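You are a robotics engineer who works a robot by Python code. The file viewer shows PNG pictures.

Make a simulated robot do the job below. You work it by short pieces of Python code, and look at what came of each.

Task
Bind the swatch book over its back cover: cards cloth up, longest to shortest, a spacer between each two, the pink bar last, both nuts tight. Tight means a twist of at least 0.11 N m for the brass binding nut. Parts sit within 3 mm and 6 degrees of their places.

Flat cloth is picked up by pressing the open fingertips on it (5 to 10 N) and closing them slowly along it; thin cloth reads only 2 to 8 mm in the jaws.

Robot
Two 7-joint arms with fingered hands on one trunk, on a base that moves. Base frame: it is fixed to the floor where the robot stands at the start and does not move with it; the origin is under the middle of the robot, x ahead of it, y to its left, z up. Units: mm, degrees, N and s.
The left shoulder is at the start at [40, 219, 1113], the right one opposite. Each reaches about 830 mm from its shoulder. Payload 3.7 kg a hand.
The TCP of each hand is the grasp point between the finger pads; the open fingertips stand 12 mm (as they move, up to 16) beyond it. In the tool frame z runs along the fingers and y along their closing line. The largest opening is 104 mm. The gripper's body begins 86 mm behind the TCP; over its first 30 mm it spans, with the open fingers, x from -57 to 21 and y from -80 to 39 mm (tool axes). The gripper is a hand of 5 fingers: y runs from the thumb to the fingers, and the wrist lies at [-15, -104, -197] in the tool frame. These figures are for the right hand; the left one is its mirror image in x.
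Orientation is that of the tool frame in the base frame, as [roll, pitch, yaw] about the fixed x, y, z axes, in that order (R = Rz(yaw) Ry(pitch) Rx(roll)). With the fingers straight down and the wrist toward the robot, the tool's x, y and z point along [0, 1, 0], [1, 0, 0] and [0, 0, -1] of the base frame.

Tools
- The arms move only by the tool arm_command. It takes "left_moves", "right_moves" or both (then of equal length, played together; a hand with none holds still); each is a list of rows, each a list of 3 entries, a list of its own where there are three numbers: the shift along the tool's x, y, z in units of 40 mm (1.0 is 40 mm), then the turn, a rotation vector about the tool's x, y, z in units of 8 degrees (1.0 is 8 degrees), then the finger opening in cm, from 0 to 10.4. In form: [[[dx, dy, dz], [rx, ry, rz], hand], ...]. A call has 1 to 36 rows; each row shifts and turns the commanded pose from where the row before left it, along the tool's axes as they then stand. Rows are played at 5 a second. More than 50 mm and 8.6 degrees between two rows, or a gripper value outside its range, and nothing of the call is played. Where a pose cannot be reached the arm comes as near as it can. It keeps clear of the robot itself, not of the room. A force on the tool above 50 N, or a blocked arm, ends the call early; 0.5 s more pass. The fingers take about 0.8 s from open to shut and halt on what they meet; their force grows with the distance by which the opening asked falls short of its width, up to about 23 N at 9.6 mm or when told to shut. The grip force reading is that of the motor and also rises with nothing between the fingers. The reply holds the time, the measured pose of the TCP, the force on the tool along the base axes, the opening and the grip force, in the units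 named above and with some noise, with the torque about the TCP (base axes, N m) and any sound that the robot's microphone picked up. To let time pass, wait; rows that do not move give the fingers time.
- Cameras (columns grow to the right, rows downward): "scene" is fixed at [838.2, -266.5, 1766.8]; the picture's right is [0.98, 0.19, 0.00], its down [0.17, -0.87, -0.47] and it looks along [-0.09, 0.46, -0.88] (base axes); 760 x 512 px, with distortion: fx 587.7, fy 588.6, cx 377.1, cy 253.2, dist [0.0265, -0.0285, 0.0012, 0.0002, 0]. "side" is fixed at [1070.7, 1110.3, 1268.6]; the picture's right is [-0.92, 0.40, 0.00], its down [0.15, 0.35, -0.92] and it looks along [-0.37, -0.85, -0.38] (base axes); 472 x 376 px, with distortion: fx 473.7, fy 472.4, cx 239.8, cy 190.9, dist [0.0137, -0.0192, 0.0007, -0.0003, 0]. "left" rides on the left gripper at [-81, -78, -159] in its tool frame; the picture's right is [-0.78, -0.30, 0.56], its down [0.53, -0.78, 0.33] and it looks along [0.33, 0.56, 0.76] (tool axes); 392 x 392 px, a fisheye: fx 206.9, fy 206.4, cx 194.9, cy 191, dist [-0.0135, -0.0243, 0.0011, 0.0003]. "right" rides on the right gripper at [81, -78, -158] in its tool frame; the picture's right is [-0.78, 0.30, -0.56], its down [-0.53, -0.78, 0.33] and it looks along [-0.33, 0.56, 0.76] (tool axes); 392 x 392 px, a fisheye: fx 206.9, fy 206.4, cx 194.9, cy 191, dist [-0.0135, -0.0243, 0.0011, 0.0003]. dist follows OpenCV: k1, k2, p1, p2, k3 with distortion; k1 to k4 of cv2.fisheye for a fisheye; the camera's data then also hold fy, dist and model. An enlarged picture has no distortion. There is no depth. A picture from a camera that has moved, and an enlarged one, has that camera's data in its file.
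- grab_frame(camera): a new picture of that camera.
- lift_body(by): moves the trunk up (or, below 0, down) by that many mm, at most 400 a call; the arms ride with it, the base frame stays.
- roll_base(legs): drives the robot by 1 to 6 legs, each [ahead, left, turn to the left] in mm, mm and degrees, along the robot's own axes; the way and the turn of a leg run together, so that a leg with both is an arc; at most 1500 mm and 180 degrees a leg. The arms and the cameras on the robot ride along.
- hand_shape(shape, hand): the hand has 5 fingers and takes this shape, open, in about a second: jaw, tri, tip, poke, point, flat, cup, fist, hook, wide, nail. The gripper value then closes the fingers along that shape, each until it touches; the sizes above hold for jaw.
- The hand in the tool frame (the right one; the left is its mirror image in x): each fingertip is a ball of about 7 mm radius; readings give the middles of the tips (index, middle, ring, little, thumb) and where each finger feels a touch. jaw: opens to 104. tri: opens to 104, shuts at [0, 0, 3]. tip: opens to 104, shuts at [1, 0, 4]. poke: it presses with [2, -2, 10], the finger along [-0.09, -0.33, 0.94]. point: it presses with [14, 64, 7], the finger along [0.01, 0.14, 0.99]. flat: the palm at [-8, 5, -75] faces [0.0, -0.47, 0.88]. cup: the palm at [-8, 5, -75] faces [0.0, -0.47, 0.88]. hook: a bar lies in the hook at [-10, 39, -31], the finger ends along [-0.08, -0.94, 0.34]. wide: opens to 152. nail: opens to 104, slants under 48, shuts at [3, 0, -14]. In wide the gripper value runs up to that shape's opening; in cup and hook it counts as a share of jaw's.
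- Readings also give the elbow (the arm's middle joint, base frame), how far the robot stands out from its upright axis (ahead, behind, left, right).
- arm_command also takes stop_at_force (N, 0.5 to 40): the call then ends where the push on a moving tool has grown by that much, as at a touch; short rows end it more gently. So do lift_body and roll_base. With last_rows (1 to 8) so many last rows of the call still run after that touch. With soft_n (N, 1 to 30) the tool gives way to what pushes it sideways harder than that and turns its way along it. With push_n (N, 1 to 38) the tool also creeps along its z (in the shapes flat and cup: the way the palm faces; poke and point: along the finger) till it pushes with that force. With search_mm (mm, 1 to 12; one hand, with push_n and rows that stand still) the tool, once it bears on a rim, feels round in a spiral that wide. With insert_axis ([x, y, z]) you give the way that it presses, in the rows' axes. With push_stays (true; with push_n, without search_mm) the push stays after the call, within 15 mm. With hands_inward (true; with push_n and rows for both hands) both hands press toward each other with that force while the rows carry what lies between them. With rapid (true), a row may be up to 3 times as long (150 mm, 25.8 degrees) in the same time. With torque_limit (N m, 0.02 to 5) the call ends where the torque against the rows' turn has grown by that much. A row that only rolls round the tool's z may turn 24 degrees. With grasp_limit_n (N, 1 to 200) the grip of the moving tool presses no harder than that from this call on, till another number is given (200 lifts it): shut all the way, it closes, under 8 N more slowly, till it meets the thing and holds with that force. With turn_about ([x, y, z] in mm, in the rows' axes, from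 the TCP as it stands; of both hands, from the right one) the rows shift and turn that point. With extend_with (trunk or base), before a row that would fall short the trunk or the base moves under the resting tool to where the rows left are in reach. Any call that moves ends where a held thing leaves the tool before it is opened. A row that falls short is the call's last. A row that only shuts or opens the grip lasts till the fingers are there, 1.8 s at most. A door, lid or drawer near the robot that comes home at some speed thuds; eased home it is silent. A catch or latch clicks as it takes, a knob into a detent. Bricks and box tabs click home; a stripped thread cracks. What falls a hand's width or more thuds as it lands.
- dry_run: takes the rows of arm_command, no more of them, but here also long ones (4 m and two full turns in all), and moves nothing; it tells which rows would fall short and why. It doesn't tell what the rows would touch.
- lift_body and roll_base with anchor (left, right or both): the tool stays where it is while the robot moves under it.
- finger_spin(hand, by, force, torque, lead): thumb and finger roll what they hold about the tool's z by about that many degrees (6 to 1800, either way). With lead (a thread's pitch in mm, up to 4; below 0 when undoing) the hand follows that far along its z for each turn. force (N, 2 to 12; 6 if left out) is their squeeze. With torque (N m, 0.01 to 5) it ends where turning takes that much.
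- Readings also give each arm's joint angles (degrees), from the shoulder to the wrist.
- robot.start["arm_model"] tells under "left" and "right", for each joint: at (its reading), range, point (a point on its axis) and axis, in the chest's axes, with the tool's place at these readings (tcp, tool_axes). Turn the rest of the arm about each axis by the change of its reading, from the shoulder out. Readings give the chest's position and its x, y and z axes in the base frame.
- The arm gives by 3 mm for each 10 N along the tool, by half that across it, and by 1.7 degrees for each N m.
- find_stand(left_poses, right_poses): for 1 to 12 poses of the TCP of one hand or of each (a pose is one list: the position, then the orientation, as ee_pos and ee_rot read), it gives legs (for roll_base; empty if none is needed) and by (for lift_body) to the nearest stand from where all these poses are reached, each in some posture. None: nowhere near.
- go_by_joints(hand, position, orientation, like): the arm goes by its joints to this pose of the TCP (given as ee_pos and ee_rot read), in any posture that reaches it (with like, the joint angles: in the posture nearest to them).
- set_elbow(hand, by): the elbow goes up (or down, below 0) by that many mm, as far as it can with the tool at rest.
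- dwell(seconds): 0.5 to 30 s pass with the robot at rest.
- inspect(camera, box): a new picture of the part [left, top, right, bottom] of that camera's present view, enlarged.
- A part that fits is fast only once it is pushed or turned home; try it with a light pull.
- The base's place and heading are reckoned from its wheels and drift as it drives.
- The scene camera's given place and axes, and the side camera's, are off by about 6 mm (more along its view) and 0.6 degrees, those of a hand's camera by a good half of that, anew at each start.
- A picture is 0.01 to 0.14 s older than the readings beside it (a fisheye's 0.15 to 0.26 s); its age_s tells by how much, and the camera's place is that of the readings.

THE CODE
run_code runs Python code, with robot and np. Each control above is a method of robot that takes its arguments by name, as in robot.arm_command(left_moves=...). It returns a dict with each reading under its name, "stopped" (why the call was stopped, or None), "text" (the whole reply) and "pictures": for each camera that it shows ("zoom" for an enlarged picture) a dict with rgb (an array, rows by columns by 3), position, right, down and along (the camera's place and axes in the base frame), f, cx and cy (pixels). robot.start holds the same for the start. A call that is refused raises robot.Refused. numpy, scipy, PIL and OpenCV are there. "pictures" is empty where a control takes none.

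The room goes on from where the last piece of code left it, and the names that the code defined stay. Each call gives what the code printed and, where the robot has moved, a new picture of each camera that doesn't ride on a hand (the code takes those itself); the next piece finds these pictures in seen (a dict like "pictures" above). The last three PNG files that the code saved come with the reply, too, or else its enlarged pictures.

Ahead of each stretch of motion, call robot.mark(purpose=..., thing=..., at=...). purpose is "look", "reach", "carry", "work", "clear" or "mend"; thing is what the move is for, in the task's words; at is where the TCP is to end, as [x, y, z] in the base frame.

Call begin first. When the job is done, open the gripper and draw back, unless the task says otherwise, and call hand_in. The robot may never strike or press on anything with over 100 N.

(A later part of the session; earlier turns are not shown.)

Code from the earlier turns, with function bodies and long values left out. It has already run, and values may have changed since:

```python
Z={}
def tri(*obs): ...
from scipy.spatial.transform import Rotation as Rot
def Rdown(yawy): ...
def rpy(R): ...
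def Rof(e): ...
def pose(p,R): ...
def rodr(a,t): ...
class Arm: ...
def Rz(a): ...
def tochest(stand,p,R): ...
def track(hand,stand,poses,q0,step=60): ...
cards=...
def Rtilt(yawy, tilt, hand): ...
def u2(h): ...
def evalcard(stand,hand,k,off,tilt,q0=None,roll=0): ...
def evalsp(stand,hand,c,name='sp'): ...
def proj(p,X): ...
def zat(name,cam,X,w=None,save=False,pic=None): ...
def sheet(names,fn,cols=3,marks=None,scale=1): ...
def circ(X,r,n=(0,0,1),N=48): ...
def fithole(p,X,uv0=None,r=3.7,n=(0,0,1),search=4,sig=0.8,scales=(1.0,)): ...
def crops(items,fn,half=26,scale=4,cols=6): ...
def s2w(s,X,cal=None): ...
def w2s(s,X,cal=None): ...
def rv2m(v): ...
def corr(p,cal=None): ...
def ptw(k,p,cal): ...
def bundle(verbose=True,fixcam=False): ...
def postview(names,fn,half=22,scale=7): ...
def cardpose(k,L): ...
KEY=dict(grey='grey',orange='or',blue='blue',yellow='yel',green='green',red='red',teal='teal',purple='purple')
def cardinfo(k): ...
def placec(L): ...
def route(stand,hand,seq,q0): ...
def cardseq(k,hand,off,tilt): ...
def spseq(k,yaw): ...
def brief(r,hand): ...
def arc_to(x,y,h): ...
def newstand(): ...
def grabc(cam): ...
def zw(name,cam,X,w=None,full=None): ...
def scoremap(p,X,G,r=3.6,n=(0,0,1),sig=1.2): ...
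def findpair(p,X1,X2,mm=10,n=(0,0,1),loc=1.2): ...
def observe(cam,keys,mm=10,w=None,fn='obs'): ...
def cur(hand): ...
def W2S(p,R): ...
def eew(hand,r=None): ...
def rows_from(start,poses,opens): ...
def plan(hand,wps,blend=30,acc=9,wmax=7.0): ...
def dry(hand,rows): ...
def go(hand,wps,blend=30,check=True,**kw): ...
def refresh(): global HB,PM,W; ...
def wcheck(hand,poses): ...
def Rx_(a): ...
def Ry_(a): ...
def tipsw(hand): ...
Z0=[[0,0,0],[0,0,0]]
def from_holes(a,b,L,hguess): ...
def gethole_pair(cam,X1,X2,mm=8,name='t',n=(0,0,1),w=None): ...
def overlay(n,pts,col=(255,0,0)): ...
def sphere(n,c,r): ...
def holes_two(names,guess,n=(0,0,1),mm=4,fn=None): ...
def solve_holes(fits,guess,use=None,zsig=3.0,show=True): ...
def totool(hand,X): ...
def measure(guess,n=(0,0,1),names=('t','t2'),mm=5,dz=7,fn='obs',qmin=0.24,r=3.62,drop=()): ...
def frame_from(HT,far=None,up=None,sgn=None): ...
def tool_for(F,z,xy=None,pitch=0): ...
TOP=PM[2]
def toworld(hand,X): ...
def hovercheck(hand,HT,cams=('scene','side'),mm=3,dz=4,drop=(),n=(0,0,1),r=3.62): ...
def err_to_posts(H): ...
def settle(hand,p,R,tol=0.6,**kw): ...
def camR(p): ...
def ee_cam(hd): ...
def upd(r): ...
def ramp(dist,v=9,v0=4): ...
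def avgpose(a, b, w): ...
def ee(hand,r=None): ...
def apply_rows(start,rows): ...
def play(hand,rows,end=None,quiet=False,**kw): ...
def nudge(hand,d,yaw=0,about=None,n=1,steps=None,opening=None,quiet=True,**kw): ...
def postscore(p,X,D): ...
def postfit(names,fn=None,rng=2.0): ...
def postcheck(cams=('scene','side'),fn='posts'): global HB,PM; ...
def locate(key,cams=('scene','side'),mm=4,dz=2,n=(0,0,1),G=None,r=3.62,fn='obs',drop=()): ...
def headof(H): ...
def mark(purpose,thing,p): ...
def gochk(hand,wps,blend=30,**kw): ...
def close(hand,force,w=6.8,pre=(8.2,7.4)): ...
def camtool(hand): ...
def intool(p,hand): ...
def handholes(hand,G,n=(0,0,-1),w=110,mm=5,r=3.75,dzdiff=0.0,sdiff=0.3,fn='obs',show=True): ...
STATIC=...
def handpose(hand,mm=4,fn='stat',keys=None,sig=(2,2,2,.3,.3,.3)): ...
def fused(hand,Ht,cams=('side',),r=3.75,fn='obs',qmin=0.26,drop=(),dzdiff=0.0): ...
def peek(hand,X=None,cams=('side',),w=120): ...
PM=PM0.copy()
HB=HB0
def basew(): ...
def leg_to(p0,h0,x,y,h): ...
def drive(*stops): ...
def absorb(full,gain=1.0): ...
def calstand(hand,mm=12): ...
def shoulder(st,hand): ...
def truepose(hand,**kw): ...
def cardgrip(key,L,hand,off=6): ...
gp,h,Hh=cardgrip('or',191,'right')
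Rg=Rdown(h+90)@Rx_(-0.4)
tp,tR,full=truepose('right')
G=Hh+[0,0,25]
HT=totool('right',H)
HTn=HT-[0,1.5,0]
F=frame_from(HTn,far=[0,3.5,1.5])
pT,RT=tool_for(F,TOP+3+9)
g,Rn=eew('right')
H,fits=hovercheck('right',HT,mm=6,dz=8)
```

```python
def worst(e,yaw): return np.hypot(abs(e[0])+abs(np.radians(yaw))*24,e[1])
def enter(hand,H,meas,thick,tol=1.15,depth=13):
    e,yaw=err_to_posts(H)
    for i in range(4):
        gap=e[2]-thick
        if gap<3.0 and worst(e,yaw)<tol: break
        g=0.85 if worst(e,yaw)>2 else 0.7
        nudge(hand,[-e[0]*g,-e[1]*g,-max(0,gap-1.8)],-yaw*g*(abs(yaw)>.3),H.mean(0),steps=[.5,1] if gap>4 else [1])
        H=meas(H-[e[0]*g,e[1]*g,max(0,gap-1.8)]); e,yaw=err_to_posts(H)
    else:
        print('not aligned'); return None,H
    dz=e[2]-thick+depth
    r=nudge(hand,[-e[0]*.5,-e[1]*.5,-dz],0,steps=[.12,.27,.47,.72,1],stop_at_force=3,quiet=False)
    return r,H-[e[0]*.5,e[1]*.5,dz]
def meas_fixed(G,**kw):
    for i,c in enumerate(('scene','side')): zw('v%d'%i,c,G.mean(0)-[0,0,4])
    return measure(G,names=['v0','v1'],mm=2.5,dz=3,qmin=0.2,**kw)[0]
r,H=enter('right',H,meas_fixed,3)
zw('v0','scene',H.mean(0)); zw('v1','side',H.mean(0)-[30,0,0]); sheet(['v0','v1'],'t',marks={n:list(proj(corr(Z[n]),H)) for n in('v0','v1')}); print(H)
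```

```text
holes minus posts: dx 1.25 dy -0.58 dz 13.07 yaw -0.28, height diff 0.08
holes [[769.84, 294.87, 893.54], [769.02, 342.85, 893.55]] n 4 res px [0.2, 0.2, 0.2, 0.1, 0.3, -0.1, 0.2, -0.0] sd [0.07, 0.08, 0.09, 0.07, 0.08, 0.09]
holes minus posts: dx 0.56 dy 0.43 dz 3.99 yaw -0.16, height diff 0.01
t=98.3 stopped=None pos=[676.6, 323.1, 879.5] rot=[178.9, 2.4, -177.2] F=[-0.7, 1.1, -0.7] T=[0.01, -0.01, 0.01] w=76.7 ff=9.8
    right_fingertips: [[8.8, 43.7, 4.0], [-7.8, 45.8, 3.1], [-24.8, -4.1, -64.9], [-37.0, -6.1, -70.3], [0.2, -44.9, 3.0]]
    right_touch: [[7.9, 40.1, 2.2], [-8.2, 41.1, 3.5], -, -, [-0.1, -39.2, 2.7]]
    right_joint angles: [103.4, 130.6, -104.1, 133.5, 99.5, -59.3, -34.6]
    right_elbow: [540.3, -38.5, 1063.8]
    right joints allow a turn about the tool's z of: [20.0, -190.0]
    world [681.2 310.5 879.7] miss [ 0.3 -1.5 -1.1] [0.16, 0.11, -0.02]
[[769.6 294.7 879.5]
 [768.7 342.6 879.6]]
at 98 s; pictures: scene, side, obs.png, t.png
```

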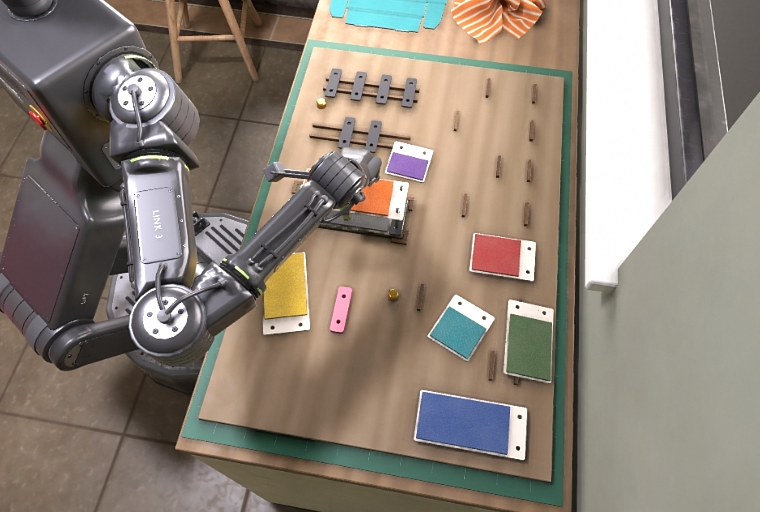

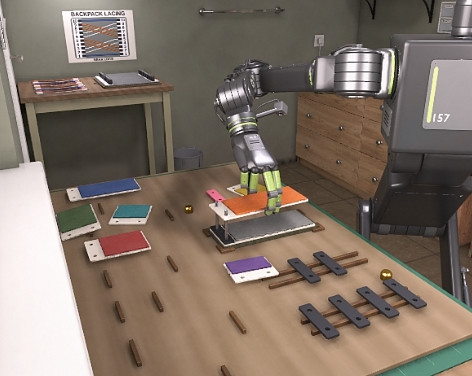

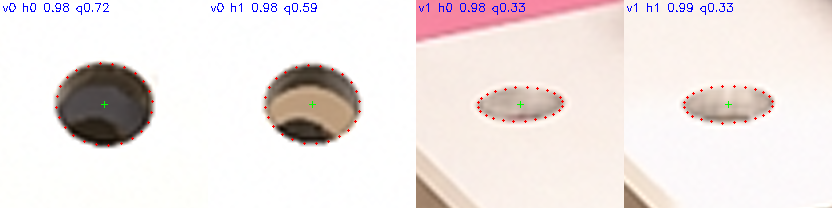

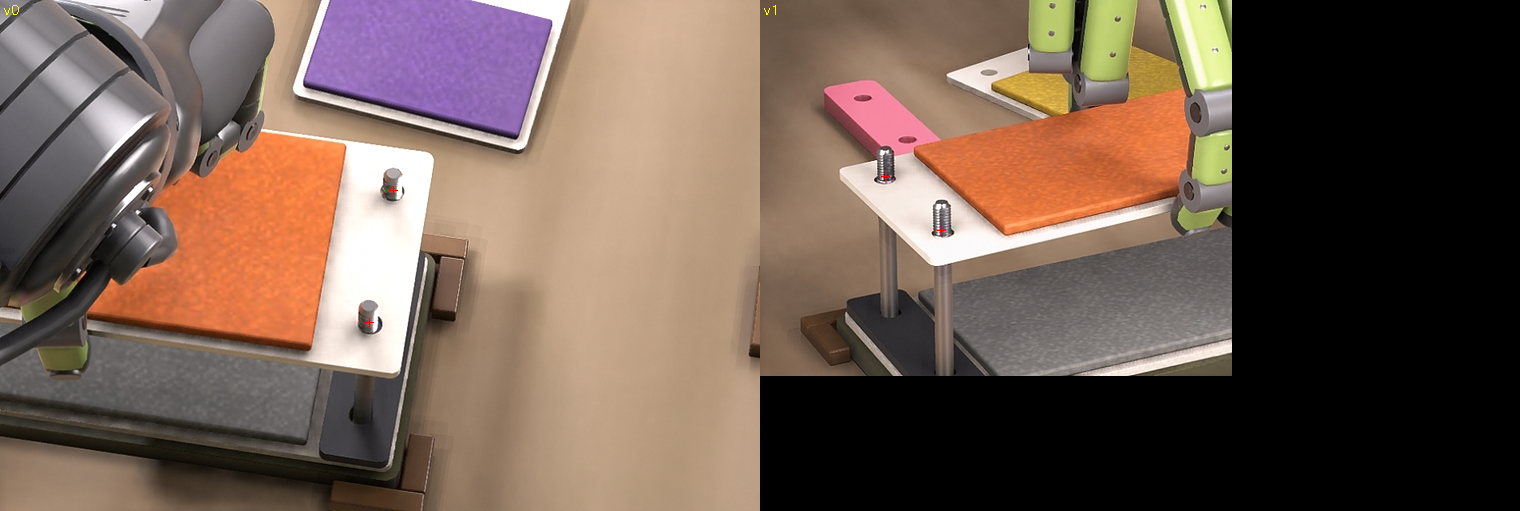

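```python
SEAT=TOP-70
def lower_release(hand,H,seat_top,above=3,thing='',opening=9.2):
    d=H[:,2].mean()-seat_top-above
    r=nudge(hand,[0,0,-d],steps=ramp(d),quiet=False,stop_at_force=4)
    zw('v0','side',[740,318,seat_top+15],w=100)
    mark('clear',thing,eew(hand)[0]+[0,0,45])
    r=play(hand,[Z0+[8.2],Z0+[opening]],quiet=True)
    zw('v1','side',[740,318,seat_top+15],w=100); sheet(['v0','v1'],'t1')
lower_release('right',H,SEAT+10,thing='orange card (2nd longest)')
```

```text
t=101.0 stopped=None pos=[675.5, 322.8, 833.1] rot=[178.9, 2.4, -177.2] F=[-0.1, 0.0, -1.4] T=[-0.01, 0.01, 0.03] w=75.7 ff=9.6
    right_fingertips: [[8.5, 46.7, 4.6], [-8.7, 46.1, 3.1], [-24.8, -4.1, -64.9], [-37.0, -6.1, -70.3], [0.7, -44.4, 3.6]]
    right_touch: [[7.9, 41.1, 2.2], [-8.5, 41.9, 2.0], -, -, [1.2, -39.3, 0.5]]
    right_joint angles: [104.5, 130.7, -115.1, 131.5, 93.9, -52.7, -37.7]
    right_elbow: [540.2, -36.6, 1057.5]
    right joints allow a turn about the tool's z of: [30.0, -190.0]
    world [680.2 310.2 832.7] miss [-0.8 -1.6 -0.9] [0.1, 0.09, -0.01]
at 102 s; pictures: scene, side, t1.png
```

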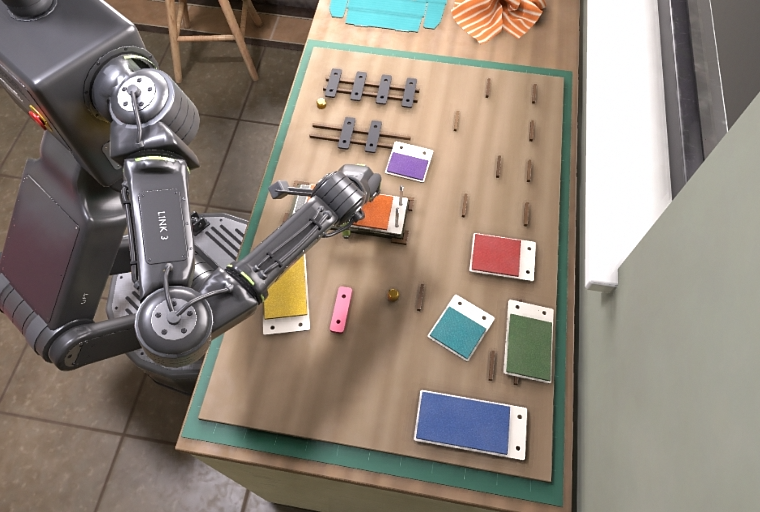

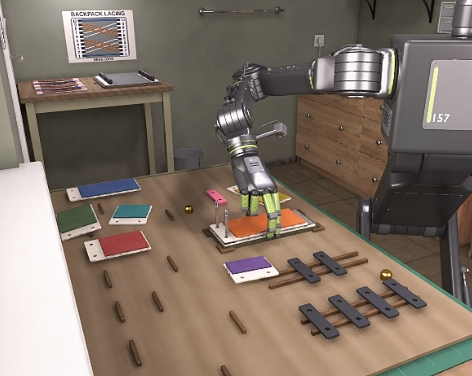

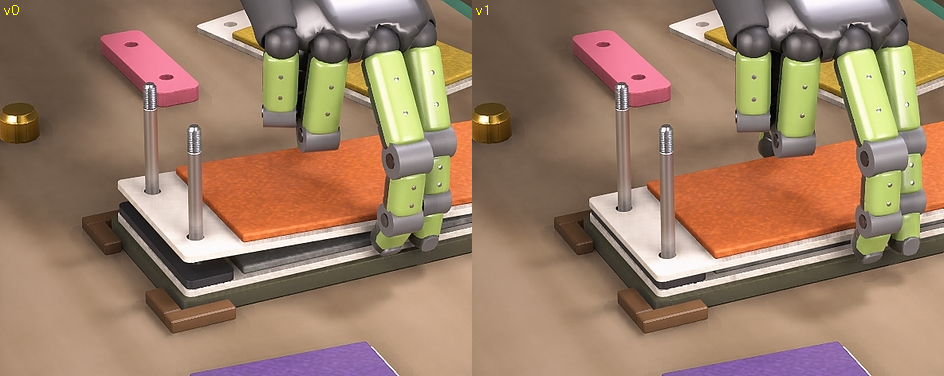

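```python
postcheck()
pn=corr(Z['s_sp1']); pd=corr(Z['d_sp1']); NUT2=tri((pn,(100,309)),(pd,(317,75)))[0]; NUT1=tri((corr(Z['s_pink']),(519,185)),(corr(Z['d_grey']),(337,257)))[0]; print(NUT1,NUT2)
H=STATIC['A1'][::-1]; c=H.mean(0); Rg=Rdown(headof(H)+90)@Rx_(-0.4); zg=c[2]-2+3.9; aim=np.r_[c[:2]+[0.7,1.0],zg]; print(c)
mark('reach','second spacer',aim)
g,Rn=eew('right')
r=gochk('right',[([g[0]-3,g[1]+3,875],Rn,9.2,18),(aim+[5,-15,40],Rg,8.9,32),(aim+[0,0,11],Rg,8.9,10)],blend=25)
Gt=totool('right',H); Ht,f,q=handholes('right',Gt,dzdiff=Gt[1,2]-Gt[0,2],sdiff=0.15); print(Gt)
sheet(['hh'],'t',scale=1.5)
```

```text
posts moved [[-0.3, 0.0], [-0.3, -0.2]]
[787.  160.8 825.6] [560.2 565.7 826.1]
[572.8 624.4 824.1]
wrist dist 251..337 ik err 0.0 qmin [  60.   56. -110.  121.   53.  -62.  -37.] qmax [ 94. 128. -70. 139. 103. -37.  34.]
t=107.1 stopped=None pos=[560.1, 633.1, 836.8] rot=[179.8, 0.2, -177.2] F=[0.8, 0.0, 0.2] T=[0.03, 0.02, 0.02] w=88.5 ff=0.1
    right_fingertips: [[9.0, 51.1, 3.9], [-9.2, 51.9, 4.2], [-24.8, -7.5, -55.1], [-35.6, -8.0, -62.0], [0.3, -52.2, 2.6]]
    right_joint angles: [96.4, 55.3, -114.3, 121.7, 53.6, -43.5, 50.2]
    right_elbow: [728.7, 294.0, 1129.5]
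    right joints allow a turn about the tool's z of: [130.0, -20.0]
    world [573.3 624.2 836.9] miss [-0.1 -1.2 -0.2] [-0.21, -0.07, 0.03]
hand cam holes (tool) [[-1.44, -26.67, 12.91], [-1.68, 21.33, 13.11]] sd [0.3, 0.22, 0.59, 0.26, 0.24, 0.53]
[[  0.6 -23.8  12.6]
 [  0.5  24.1  12.8]]
at 107 s; pictures: scene, side, posts.png, obs.png, t.png
```

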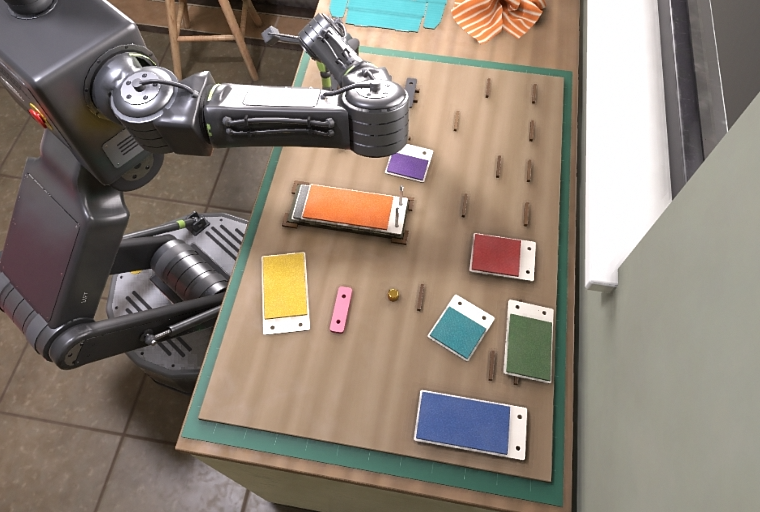

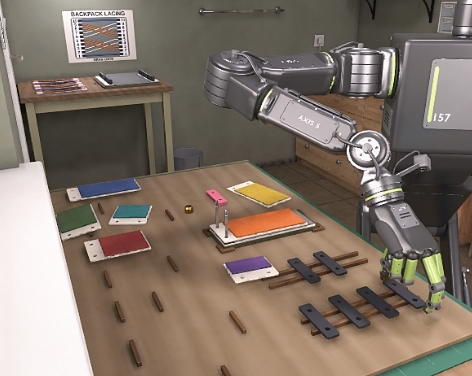

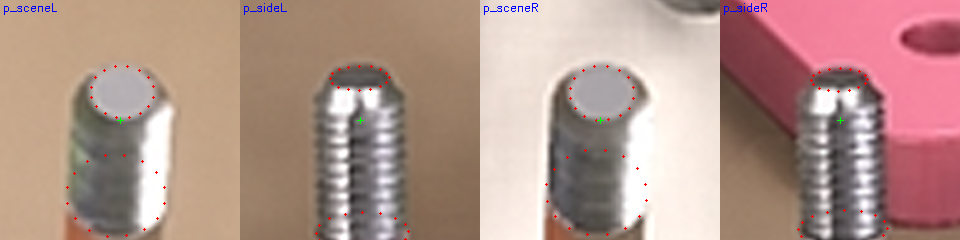

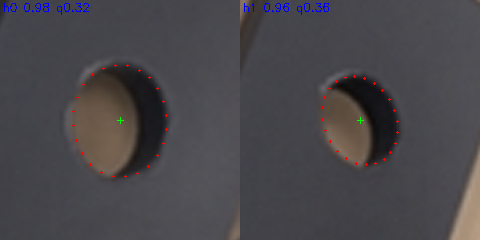

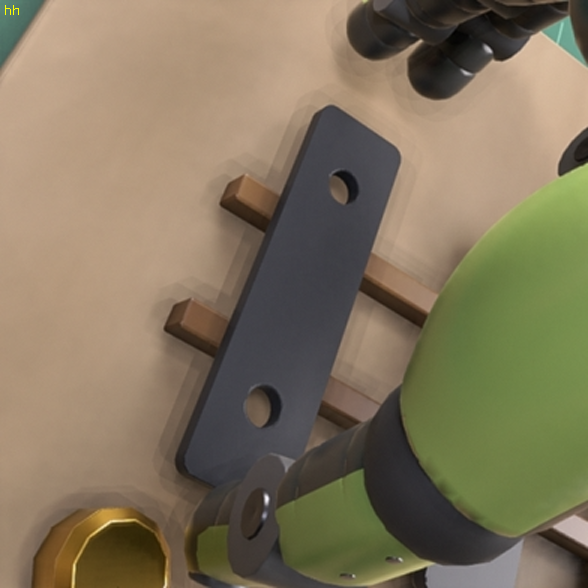

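```python
r=nudge('right',[2.6,0,-10.8],steps=[.3,.7,1],opening=8.6)
r=close('right',7,w=7.0,pre=(8.0,7.5))
mark('carry','second spacer',[*PM[:2],840])
r=nudge('right',[0,0,22],steps=[.1,.3,.65,1],quiet=False)
Ht,f,q=handholes('right',[[0,-21,2.5],[0,27,2.5]])
sheet(['hh'],'t',scale=1.5); del STATIC['A1']
```

```text
t=110.0 stopped=None pos=[562.4, 636.0, 826.8] rot=[179.8, 0.2, -177.1] F=[-0.4, 0.3, 0.9] T=[-0.01, 0.01, 0.01] w=78.0 ff=6.6
    right_mean force: [-0.04, -0.14, -0.01]
    right_fingertips: [[9.0, 45.2, 5.7], [-8.7, 44.0, 3.8], [-25.2, -7.8, -63.7], [-35.2, -7.5, -67.9], [-0.2, -44.6, 3.0]]
    right_touch: [[8.7, 39.5, 4.2], [-6.5, 39.0, 4.1], -, -, [0.2, -40.6, 3.5]]
    right_joint angles: [95.2, 54.8, -115.3, 120.5, 51.6, -42.0, 51.0]
    right_elbow: [729.8, 297.2, 1125.9]
    right joints allow a turn about the tool's z of: [130.0, -20.0]
    world [575.9 626.6 826.6] miss [-0.1  1.1  0.3] [-0.15, -0.07, 0.04]
t=111.3 stopped=None pos=[561.3, 634.6, 847.2] rot=[179.8, 0.2, -177.1] F=[-0.6, 0.1, -0.4] T=[-0.01, -0.02, -0.05] w=75.2 ff=6.5
    right_fingertips: [[9.4, 45.4, 4.2], [-8.7, 44.0, 3.8], [-25.4, -4.0, -66.0], [-37.4, -5.8, -70.3], [-0.2, -44.6, 3.0]]
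    right_touch: [[8.5, 39.9, 4.0], [-5.4, 39.5, 4.8], -, -, [-0.5, -39.6, 3.1]]
    right_joint angles: [98.0, 55.7, -114.4, 121.9, 55.6, -43.8, 49.0]
    right_elbow: [730.0, 291.6, 1134.8]
    right joints allow a turn about the tool's z of: [130.0, -20.0]
    world [575.  625.3 847.2] miss [-1.  -0.4 -1.2] [-0.13, -0.05, -0.01]
hand cam holes (tool) [[1.32, -20.65, 2.35], [2.77, 27.33, 2.35]] sd [0.4, 0.31, 0.78, 0.28, 0.32, 0.57]
at 111 s; pictures: scene, side, obs.png, t.png
```

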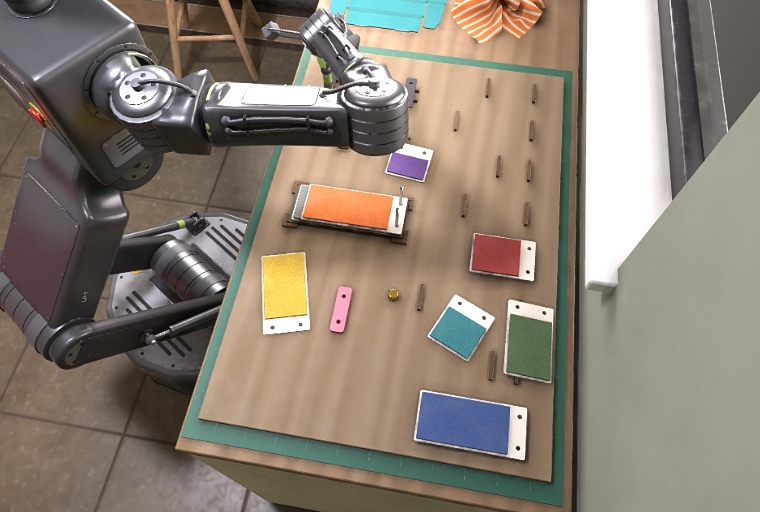

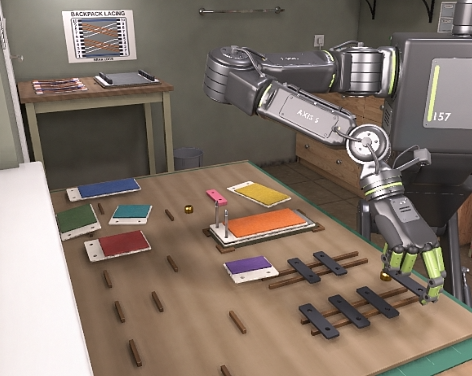

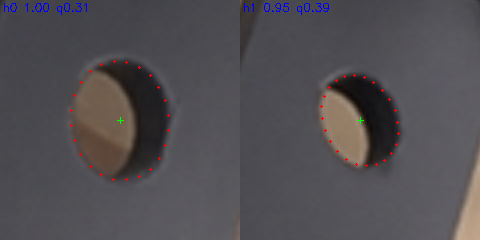

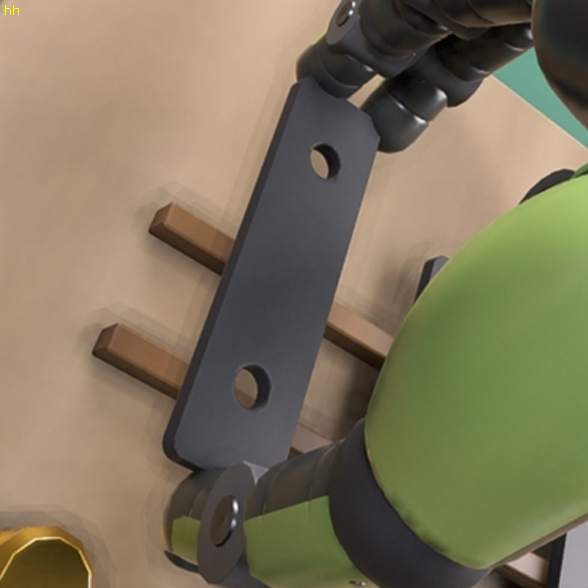

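```python
def carry_spacer(hand,Ht,thick=4,via=None):
    Hs=Ht if hand=='right' else Ht[::-1]
    F=frame_from(Hs,up=[0,0,-1]); pT,RT=tool_for(F,TOP+thick+6)
    g,Rn=eew(hand); d=pT-g; d[2]=0; d/=np.linalg.norm(d)
    wps=[(np.r_[(g+d*45)[:2],908],Rn,None,22)]+(via or [])+[(pT-d*20+[0,0,12],RT,None,30),(pT,RT,None,6)]
    return gochk(hand,wps,blend=25,quiet=True)
r=carry_spacer('right',Ht)
H=fused('right',Ht)
r,H=enter('right',H,lambda G:fused('right',Ht),4)
peek('right')
```

```text
wrist dist 293..368 ik err 0.0 qmin [  69.   58. -103.  114.   58.  -58.  -44.] qmax [ 90. 117. -73. 130. 115. -46.  44.]
hand pose fix [0.07, 1.62, 0.57, 0.02, -0.09, -0.03] n 10 ['A2', 'A3', 'A4', 'purple', 'red'] rms 0.15
hand camera alone [[768.88, 295.13, 899.24], [767.97, 343.12, 899.09]] [('hh', 0), ('hh', 1), ('v0', 0)]
holes [[767.99, 294.56, 900.91], [767.54, 342.56, 899.95]] n 3 res px [-0.1, -0.1, -0.0, 0.0, -0.2, -0.0] sd [0.07, 0.08, 0.09, 0.15, 0.12, 0.24]
holes minus posts: dx -0.80 dy 0.23 dz 10.88 yaw -0.60, height diff -0.96
hand pose fix [0.61, 0.41, 1.32, -0.0, 0.07, 0.12] n 10 ['A2', 'A3', 'A4', 'purple', 'red'] rms 0.16
hand camera alone [[769.04, 295.95, 896.53], [767.59, 343.93, 896.4]] [('hh', 0), ('hh', 1), ('v0', 0)]
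holes [[768.59, 296.06, 896.58], [767.68, 344.05, 896.22]] n 3 res px [-1.1, -1.2, 0.0, -0.0, -2.0, -0.6] sd [0.07, 0.08, 0.09, 0.15, 0.12, 0.25]
holes minus posts: dx -0.44 dy 1.72 dz 6.84 yaw -0.06, height diff -0.36
hand pose fix [-0.29, 4.05, 0.31, -0.02, -0.03, 0.2] n 10 ['A2', 'A3', 'A4', 'purple', 'red'] rms 0.25
hand camera alone [[769.14, 295.71, 893.86], [767.75, 343.69, 893.73]] [('hh', 0), ('hh', 1), ('v0', 0)]
holes [[768.4, 295.16, 895.39], [767.35, 343.15, 894.55]] n 3 res px [0.1, 0.1, -0.0, 0.0, 0.1, 0.1] sd [0.07, 0.08, 0.09, 0.14, 0.12, 0.24]
holes minus posts: dx -0.69 dy 0.82 dz 5.41 yaw 0.12, height diff -0.84
t=118.8 stopped=None pos=[767.4, 329.1, 881.4] rot=[-179.8, 0.1, -178.5] F=[-0.6, -0.3, 0.8] T=[-0.01, 0.02, -0.03] w=74.3 ff=7.1
    right_fingertips: [[7.7, 45.1, 4.6], [-7.6, 43.3, 3.0], [-25.4, -4.0, -66.0], [-37.5, -6.2, -70.9], [-0.2, -44.6, 3.0]]
    right_touch: [[6.8, 40.5, 3.5], [-5.5, 38.9, 2.9], -, -, [0.4, -38.8, 3.0]]
    right_joint angles: [116.5, 120.0, -110.4, 112.7, 102.1, -68.4, -40.1]
    right_elbow: [601.2, -1.8, 1041.3]
    right joints allow a turn about the tool's z of: [170.0, -160.0]
    world [771.9 313.3 881.6] miss [0.3 0.2 0.1] [-0.1, -0.05, 0.02]
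at 119 s; pictures: scene, side, stat.png, obs.png, t.png
```

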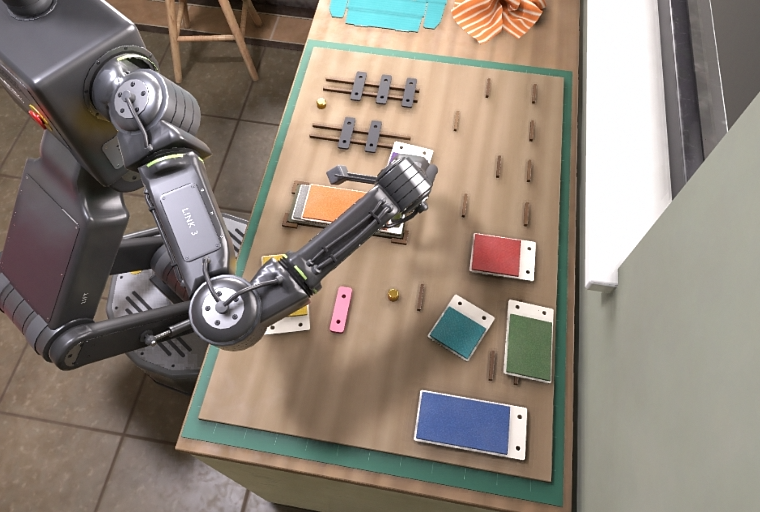

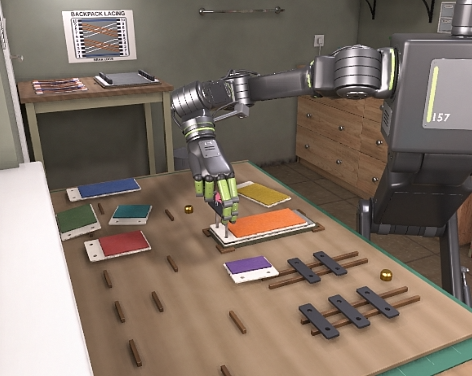

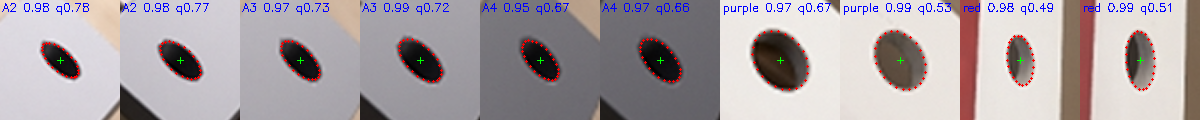

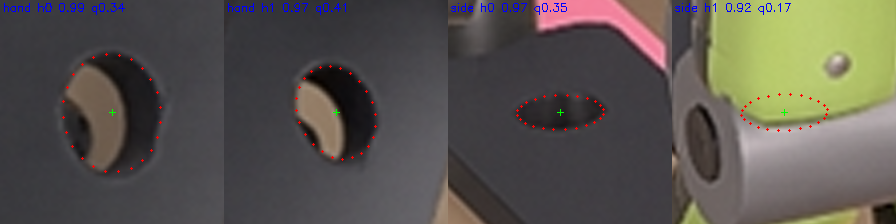

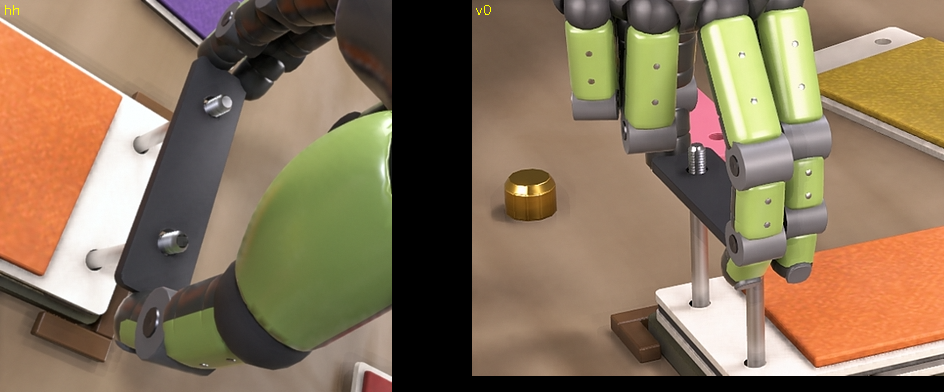

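```python
lower_release('right',H,SEAT+14,thing='second spacer')
g,Rn=eew('right')
r=gochk('right',[(np.r_[g[:2],915],Rn,9.2,25)],quiet=True)
zw('v0','side',[*PM[:2],845]); zw('v1','right',[*PM[:2],835],w=100); sheet(['v0','v1'],'t2')
```

```text
t=121.2 stopped=None pos=[766.7, 328.1, 838.5] rot=[-179.8, 0.1, -178.5] F=[0.2, -0.3, -0.4] T=[0.01, 0.0, 0.0] w=75.5 ff=6.8
    right_fingertips: [[7.7, 45.1, 4.6], [-9.4, 44.3, 4.3], [-25.4, -4.0, -66.0], [-37.5, -6.2, -70.9], [-0.2, -44.6, 3.0]]
    right_touch: [[8.9, 40.4, 4.1], [-5.8, 41.1, 3.6], -, -, [-0.1, -39.1, 2.8]]
    right_joint angles: [117.2, 120.6, -118.8, 111.0, 100.2, -61.8, -43.9]
    right_elbow: [596.5, 0.5, 1039.2]
    right joints allow a turn about the tool's z of: [170.0, -160.0]
    world [771.6 313.2 837.8] miss [-0.1  0.   0.2] [-0.12, -0.02, -0.03]
wrist dist 369..376 ik err 0.0 qmin [  91.  117. -113.  112.  105.  -61.  -45.] qmax [106. 118. -91. 113. 113. -55. -41.]
at 124 s; pictures: scene, side, t1.png, t2.png
```

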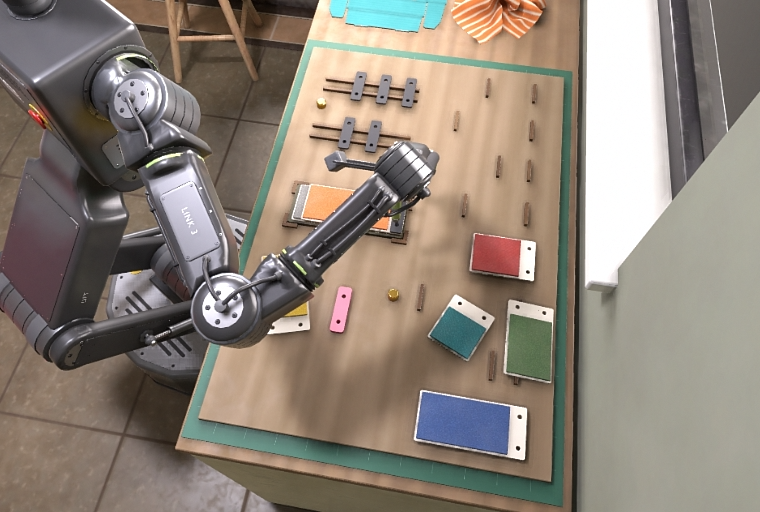

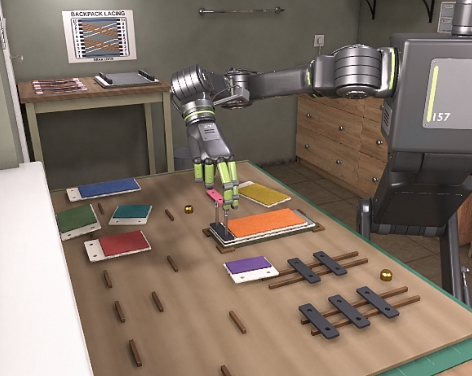

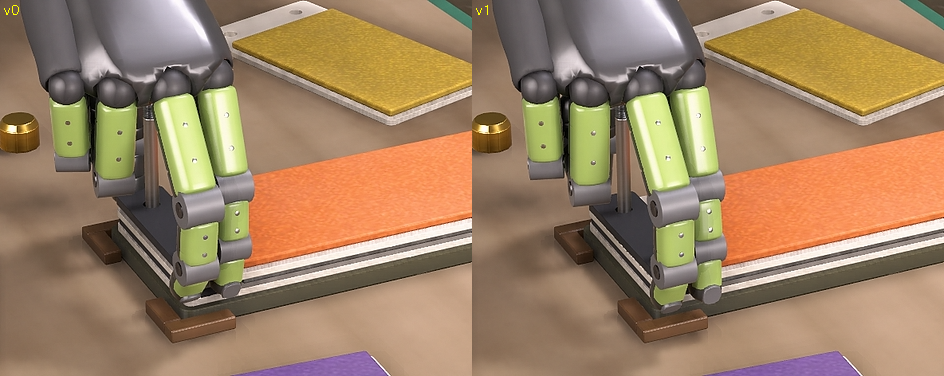

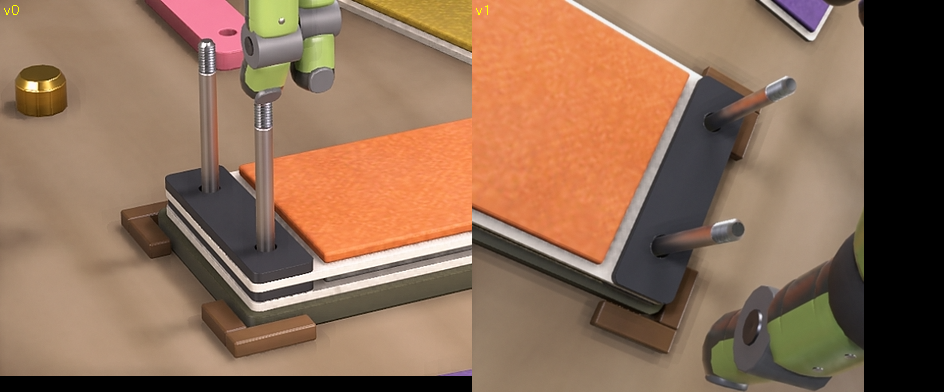

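```python
gp,h,Hh=cardgrip('blue',172,'right',off=4.5); Rg=Rdown(h+90)@Rx_(-0.4); print(gp,h)
mark('reach','blue card (3rd longest)',gp)
r=drive((211,128,51)); calstand('right'); postcheck()
rows,poses=plan('right',[(gp+[-12,4,45],Rg,9.2,30),(gp,Rg,9.1,10)],blend=25); print(wcheck('right',poses)); dry('right',rows)
```

```text
[942.7 -35.3 825.5] 1.1167045240557343
drive [[-163.0, -115.4, -7.3]] None [207.3, 121.9, 52.7] [549.0, 374.0, 555.0, 604.0]
hand pose fix [-0.67, 0.95, 0.54, -0.04, 0.05, 0.29] n 16 ['A2', 'A3', 'A4', 'blue', 'green', 'pink', 'purple', 'teal', 'yel'] rms 37.38
stand 3 [-2.2, 0.52, -1.41] base (array([ 207.6,  123.2, 1114.4]), np.float64(51.27899331574799))
hand pose fix [0.05, 0.01, 0.5, -0.04, 0.06, 0.01] n 15 ['A2', 'A3', 'A4', 'blue', 'pink', 'purple', 'teal', 'yel'] rms 0.43
stand 3 [-2.17, 0.49, -1.4] base (array([ 207.7,  123.1, 1114.4]), np.float64(51.28484479304544))
posts moved [[-0.3, -0.1], [-0.3, -0.2]]
wrist dist 377..585 ik err 0.1 qmin [  49.   85. -101.   41.  107.  -76.  -95.] qmax [108. 117. -67. 111. 141. -66. -40.]
True
dry 14 every row is in reach
right fingertips at the last pose, as now bent (base frame): [[938.0, 34.0, 822.0], [954.0, 36.0, 822.0], [974.0, -24.0, 880.0], [985.0, -25.0, 887.0], [951.0, -72.0, 822.0]]
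at 127 s; pictures: scene, side, stat.png, posts.png
```

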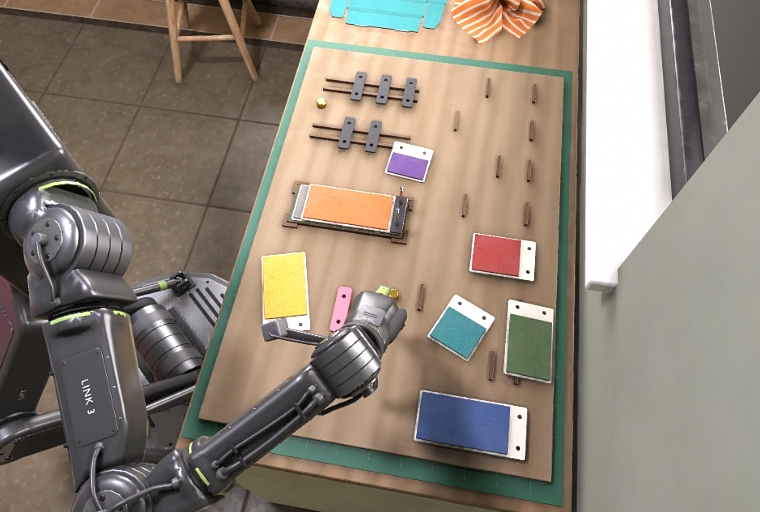

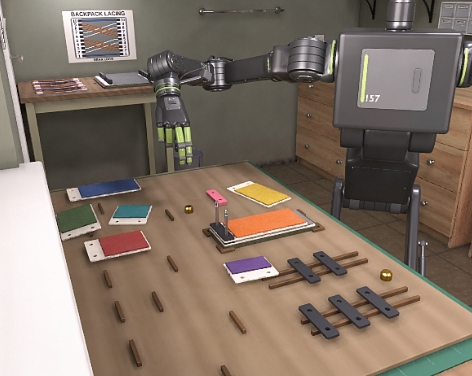

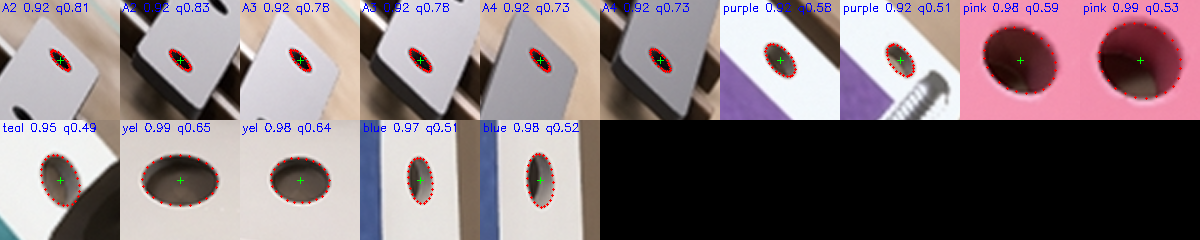

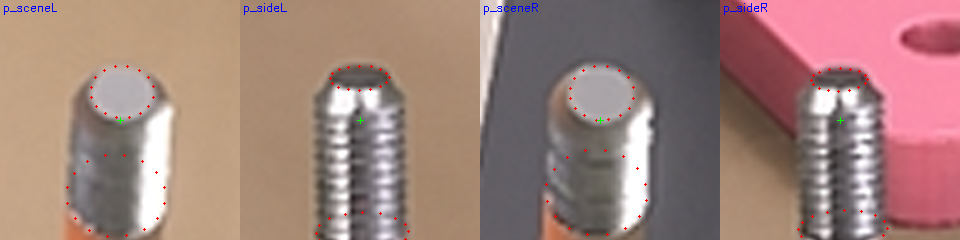

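```python
for k in('B2','B3'): STATIC[k]=locate(k,r=3.75,fn=None)[::-1]
r=play('right',rows)
tp,tR,full=truepose('right'); print('true minus aim',tp-gp,np.round(Rot.from_matrix(tR@Rg.T).as_rotvec(degrees=True),2))
peek('right',gp)
```

```text
holes [[630.59, 472.37, 824.06], [629.87, 520.37, 823.99]] n 4 res px [-0.1, -0.1, -0.2, -0.1, -0.1, 0.0, -0.2, 0.1] sd [0.08, 0.08, 0.09, 0.08, 0.08, 0.09]
B2 moved [[-0.2, 0.8, -0.0], [0.0, 0.8, -0.1]]
holes [[685.66, 473.86, 824.05], [684.91, 521.87, 823.96]] n 4 res px [-0.1, -0.1, -0.1, -0.1, -0.1, 0.0, -0.1, 0.0] sd [0.08, 0.08, 0.09, 0.08, 0.08, 0.09]
B3 moved [[-0.1, 1.2, -0.1], [0.1, 1.2, -0.1]]
t=129.9 stopped=None pos=[948.3, -17.4, 824.1] rot=[179.6, 0.1, -177.7] F=[0.5, 0.8, -0.1] T=[0.02, 0.0, -0.02] w=91.1 ff=0.0
    right_fingertips: [[7.5, 51.9, 3.7], [-8.1, 52.6, 3.7], [-25.2, -7.4, -54.9], [-35.6, -7.1, -61.4], [-0.3, -53.5, 2.6]]
    right_joint angles: [103.3, 84.6, -133.7, 41.9, 153.8, -73.2, -99.5]
    right_elbow: [684.7, -130.4, 1108.2]
    right joints allow a turn about the tool's z of: [220.0, -10.0]
    world [942.8 -35.3 824.5] miss [ 0.1 -0.  -1. ] [-0.05, -0.07, -0.18]
hand pose fix [0.1, -0.66, 0.21, 0.05, 0.1, -0.01] n 10 ['A4', 'blue', 'green', 'purple', 'red', 'teal'] rms 0.52
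true minus aim [ 0.3 -0.9 -0.5] [-0.1  0.1 -0.2]
at 130 s; pictures: scene, side, stat.png, t.png
```

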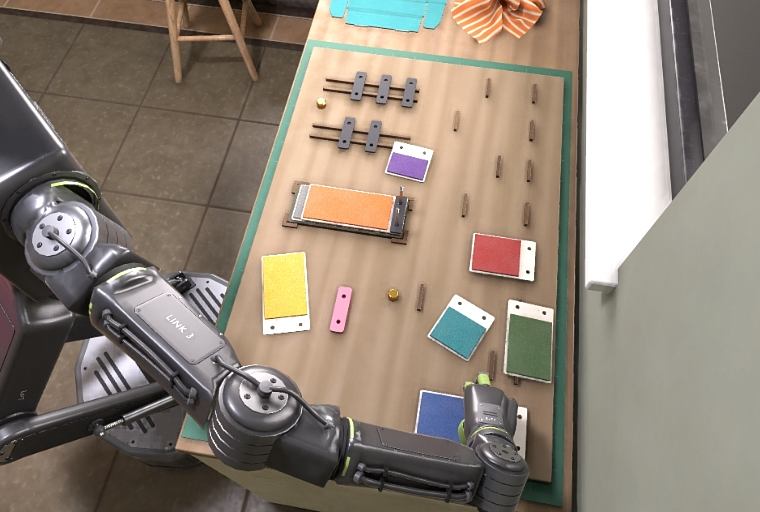

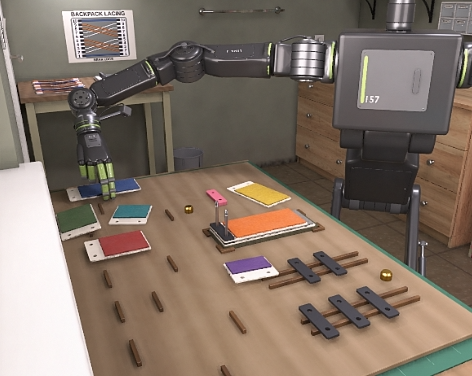

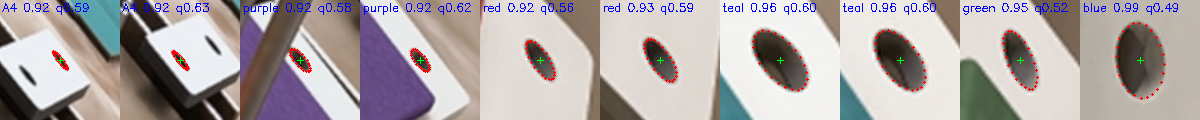

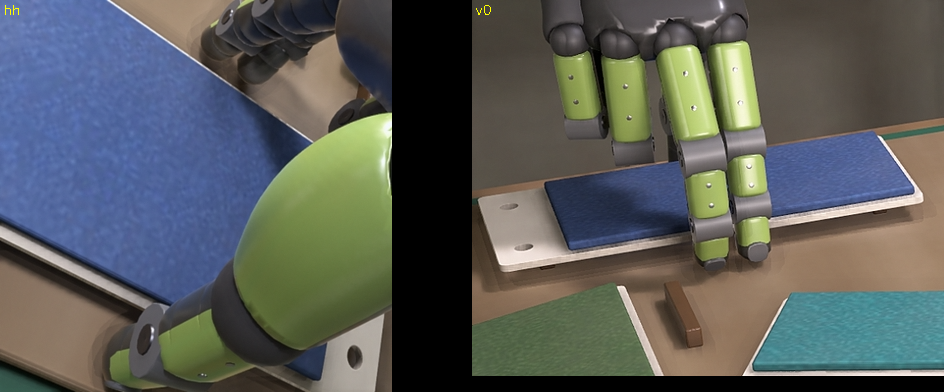

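```python
r=close('right',10)
mark('carry','blue card (3rd longest)',[*(PM[:2]-78*u2(HB)),842])
r=nudge('right',[0,0,25],steps=[.08,.25,.55,.85,1],quiet=False)
G=Hh+[0,0,25]
zw('t','scene',G.mean(0)); zw('t2','side',G.mean(0)); H,fits=measure(G,mm=5,dz=8,qmin=.2); sheet(['t','t2'],'t')
HT=totool('right',H); print(HT)
del STATIC['blue']
```

```text
t=132.1 stopped=None pos=[949.1, -16.9, 824.2] rot=[179.5, 0.1, -177.5] F=[-0.1, 0.4, 0.0] T=[0.0, 0.02, 0.01] w=77.3 ff=9.8
    right_mean force: [-0.14, 0.05, 0.11]
    right_fingertips: [[8.3, 44.1, 4.3], [-8.2, 46.2, 3.9], [-25.0, -5.1, -64.8], [-37.5, -5.9, -69.9], [0.5, -45.3, 2.4]]
    right_touch: [[8.0, 41.5, 4.4], [-7.9, 40.6, 4.3], -, -, [0.1, -38.7, 2.5]]
    right_joint angles: [103.5, 84.7, -133.6, 42.0, 153.4, -73.3, -99.3]
    right_elbow: [686.4, -134.0, 1114.1]
    right joints allow a turn about the tool's z of: [220.0, -10.0]
    world [943.  -35.4 824.5] miss [ 0.2 -0.1 -0.5] [-0.01, -0.02, 0.03]
t=133.5 stopped=None pos=[947.6, -18.1, 852.5] rot=[179.5, 0.1, -177.5] F=[0.1, -0.1, -0.4] T=[-0.02, 0.01, -0.02] w=76.5 ff=10.1
    right_fingertips: [[8.3, 44.1, 4.3], [-8.2, 46.2, 3.9], [-25.0, -5.1, -64.8], [-37.7, -4.7, -71.0], [0.5, -45.3, 2.4]]
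    right_touch: [[7.2, 40.0, 3.7], [-7.6, 39.7, 4.5], -, -, [0.5, -39.7, 3.3]]
    right_joint angles: [109.8, 87.4, -129.7, 44.4, 143.7, -76.2, -94.1]
    right_elbow: [678.5, -144.4, 1113.1]
    right joints allow a turn about the tool's z of: [230.0, -20.0]
    world [941.5 -36.7 851.4] miss [-1.4 -1.4  1.6] [0.04, -0.02, 0.03]
holes [[1019.64, -56.87, 849.51], [1018.7, -8.87, 849.35]] n 4 res px [-0.1, -0.0, -0.1, 0.0, -0.2, 0.0, -0.2, -0.0] sd [0.06, 0.06, 0.12, 0.07, 0.07, 0.12]
[[-77.8 -21.7   1.8]
 [-77.7  26.4   2.3]]
at 134 s; pictures: scene, side, obs.png, t.png
```

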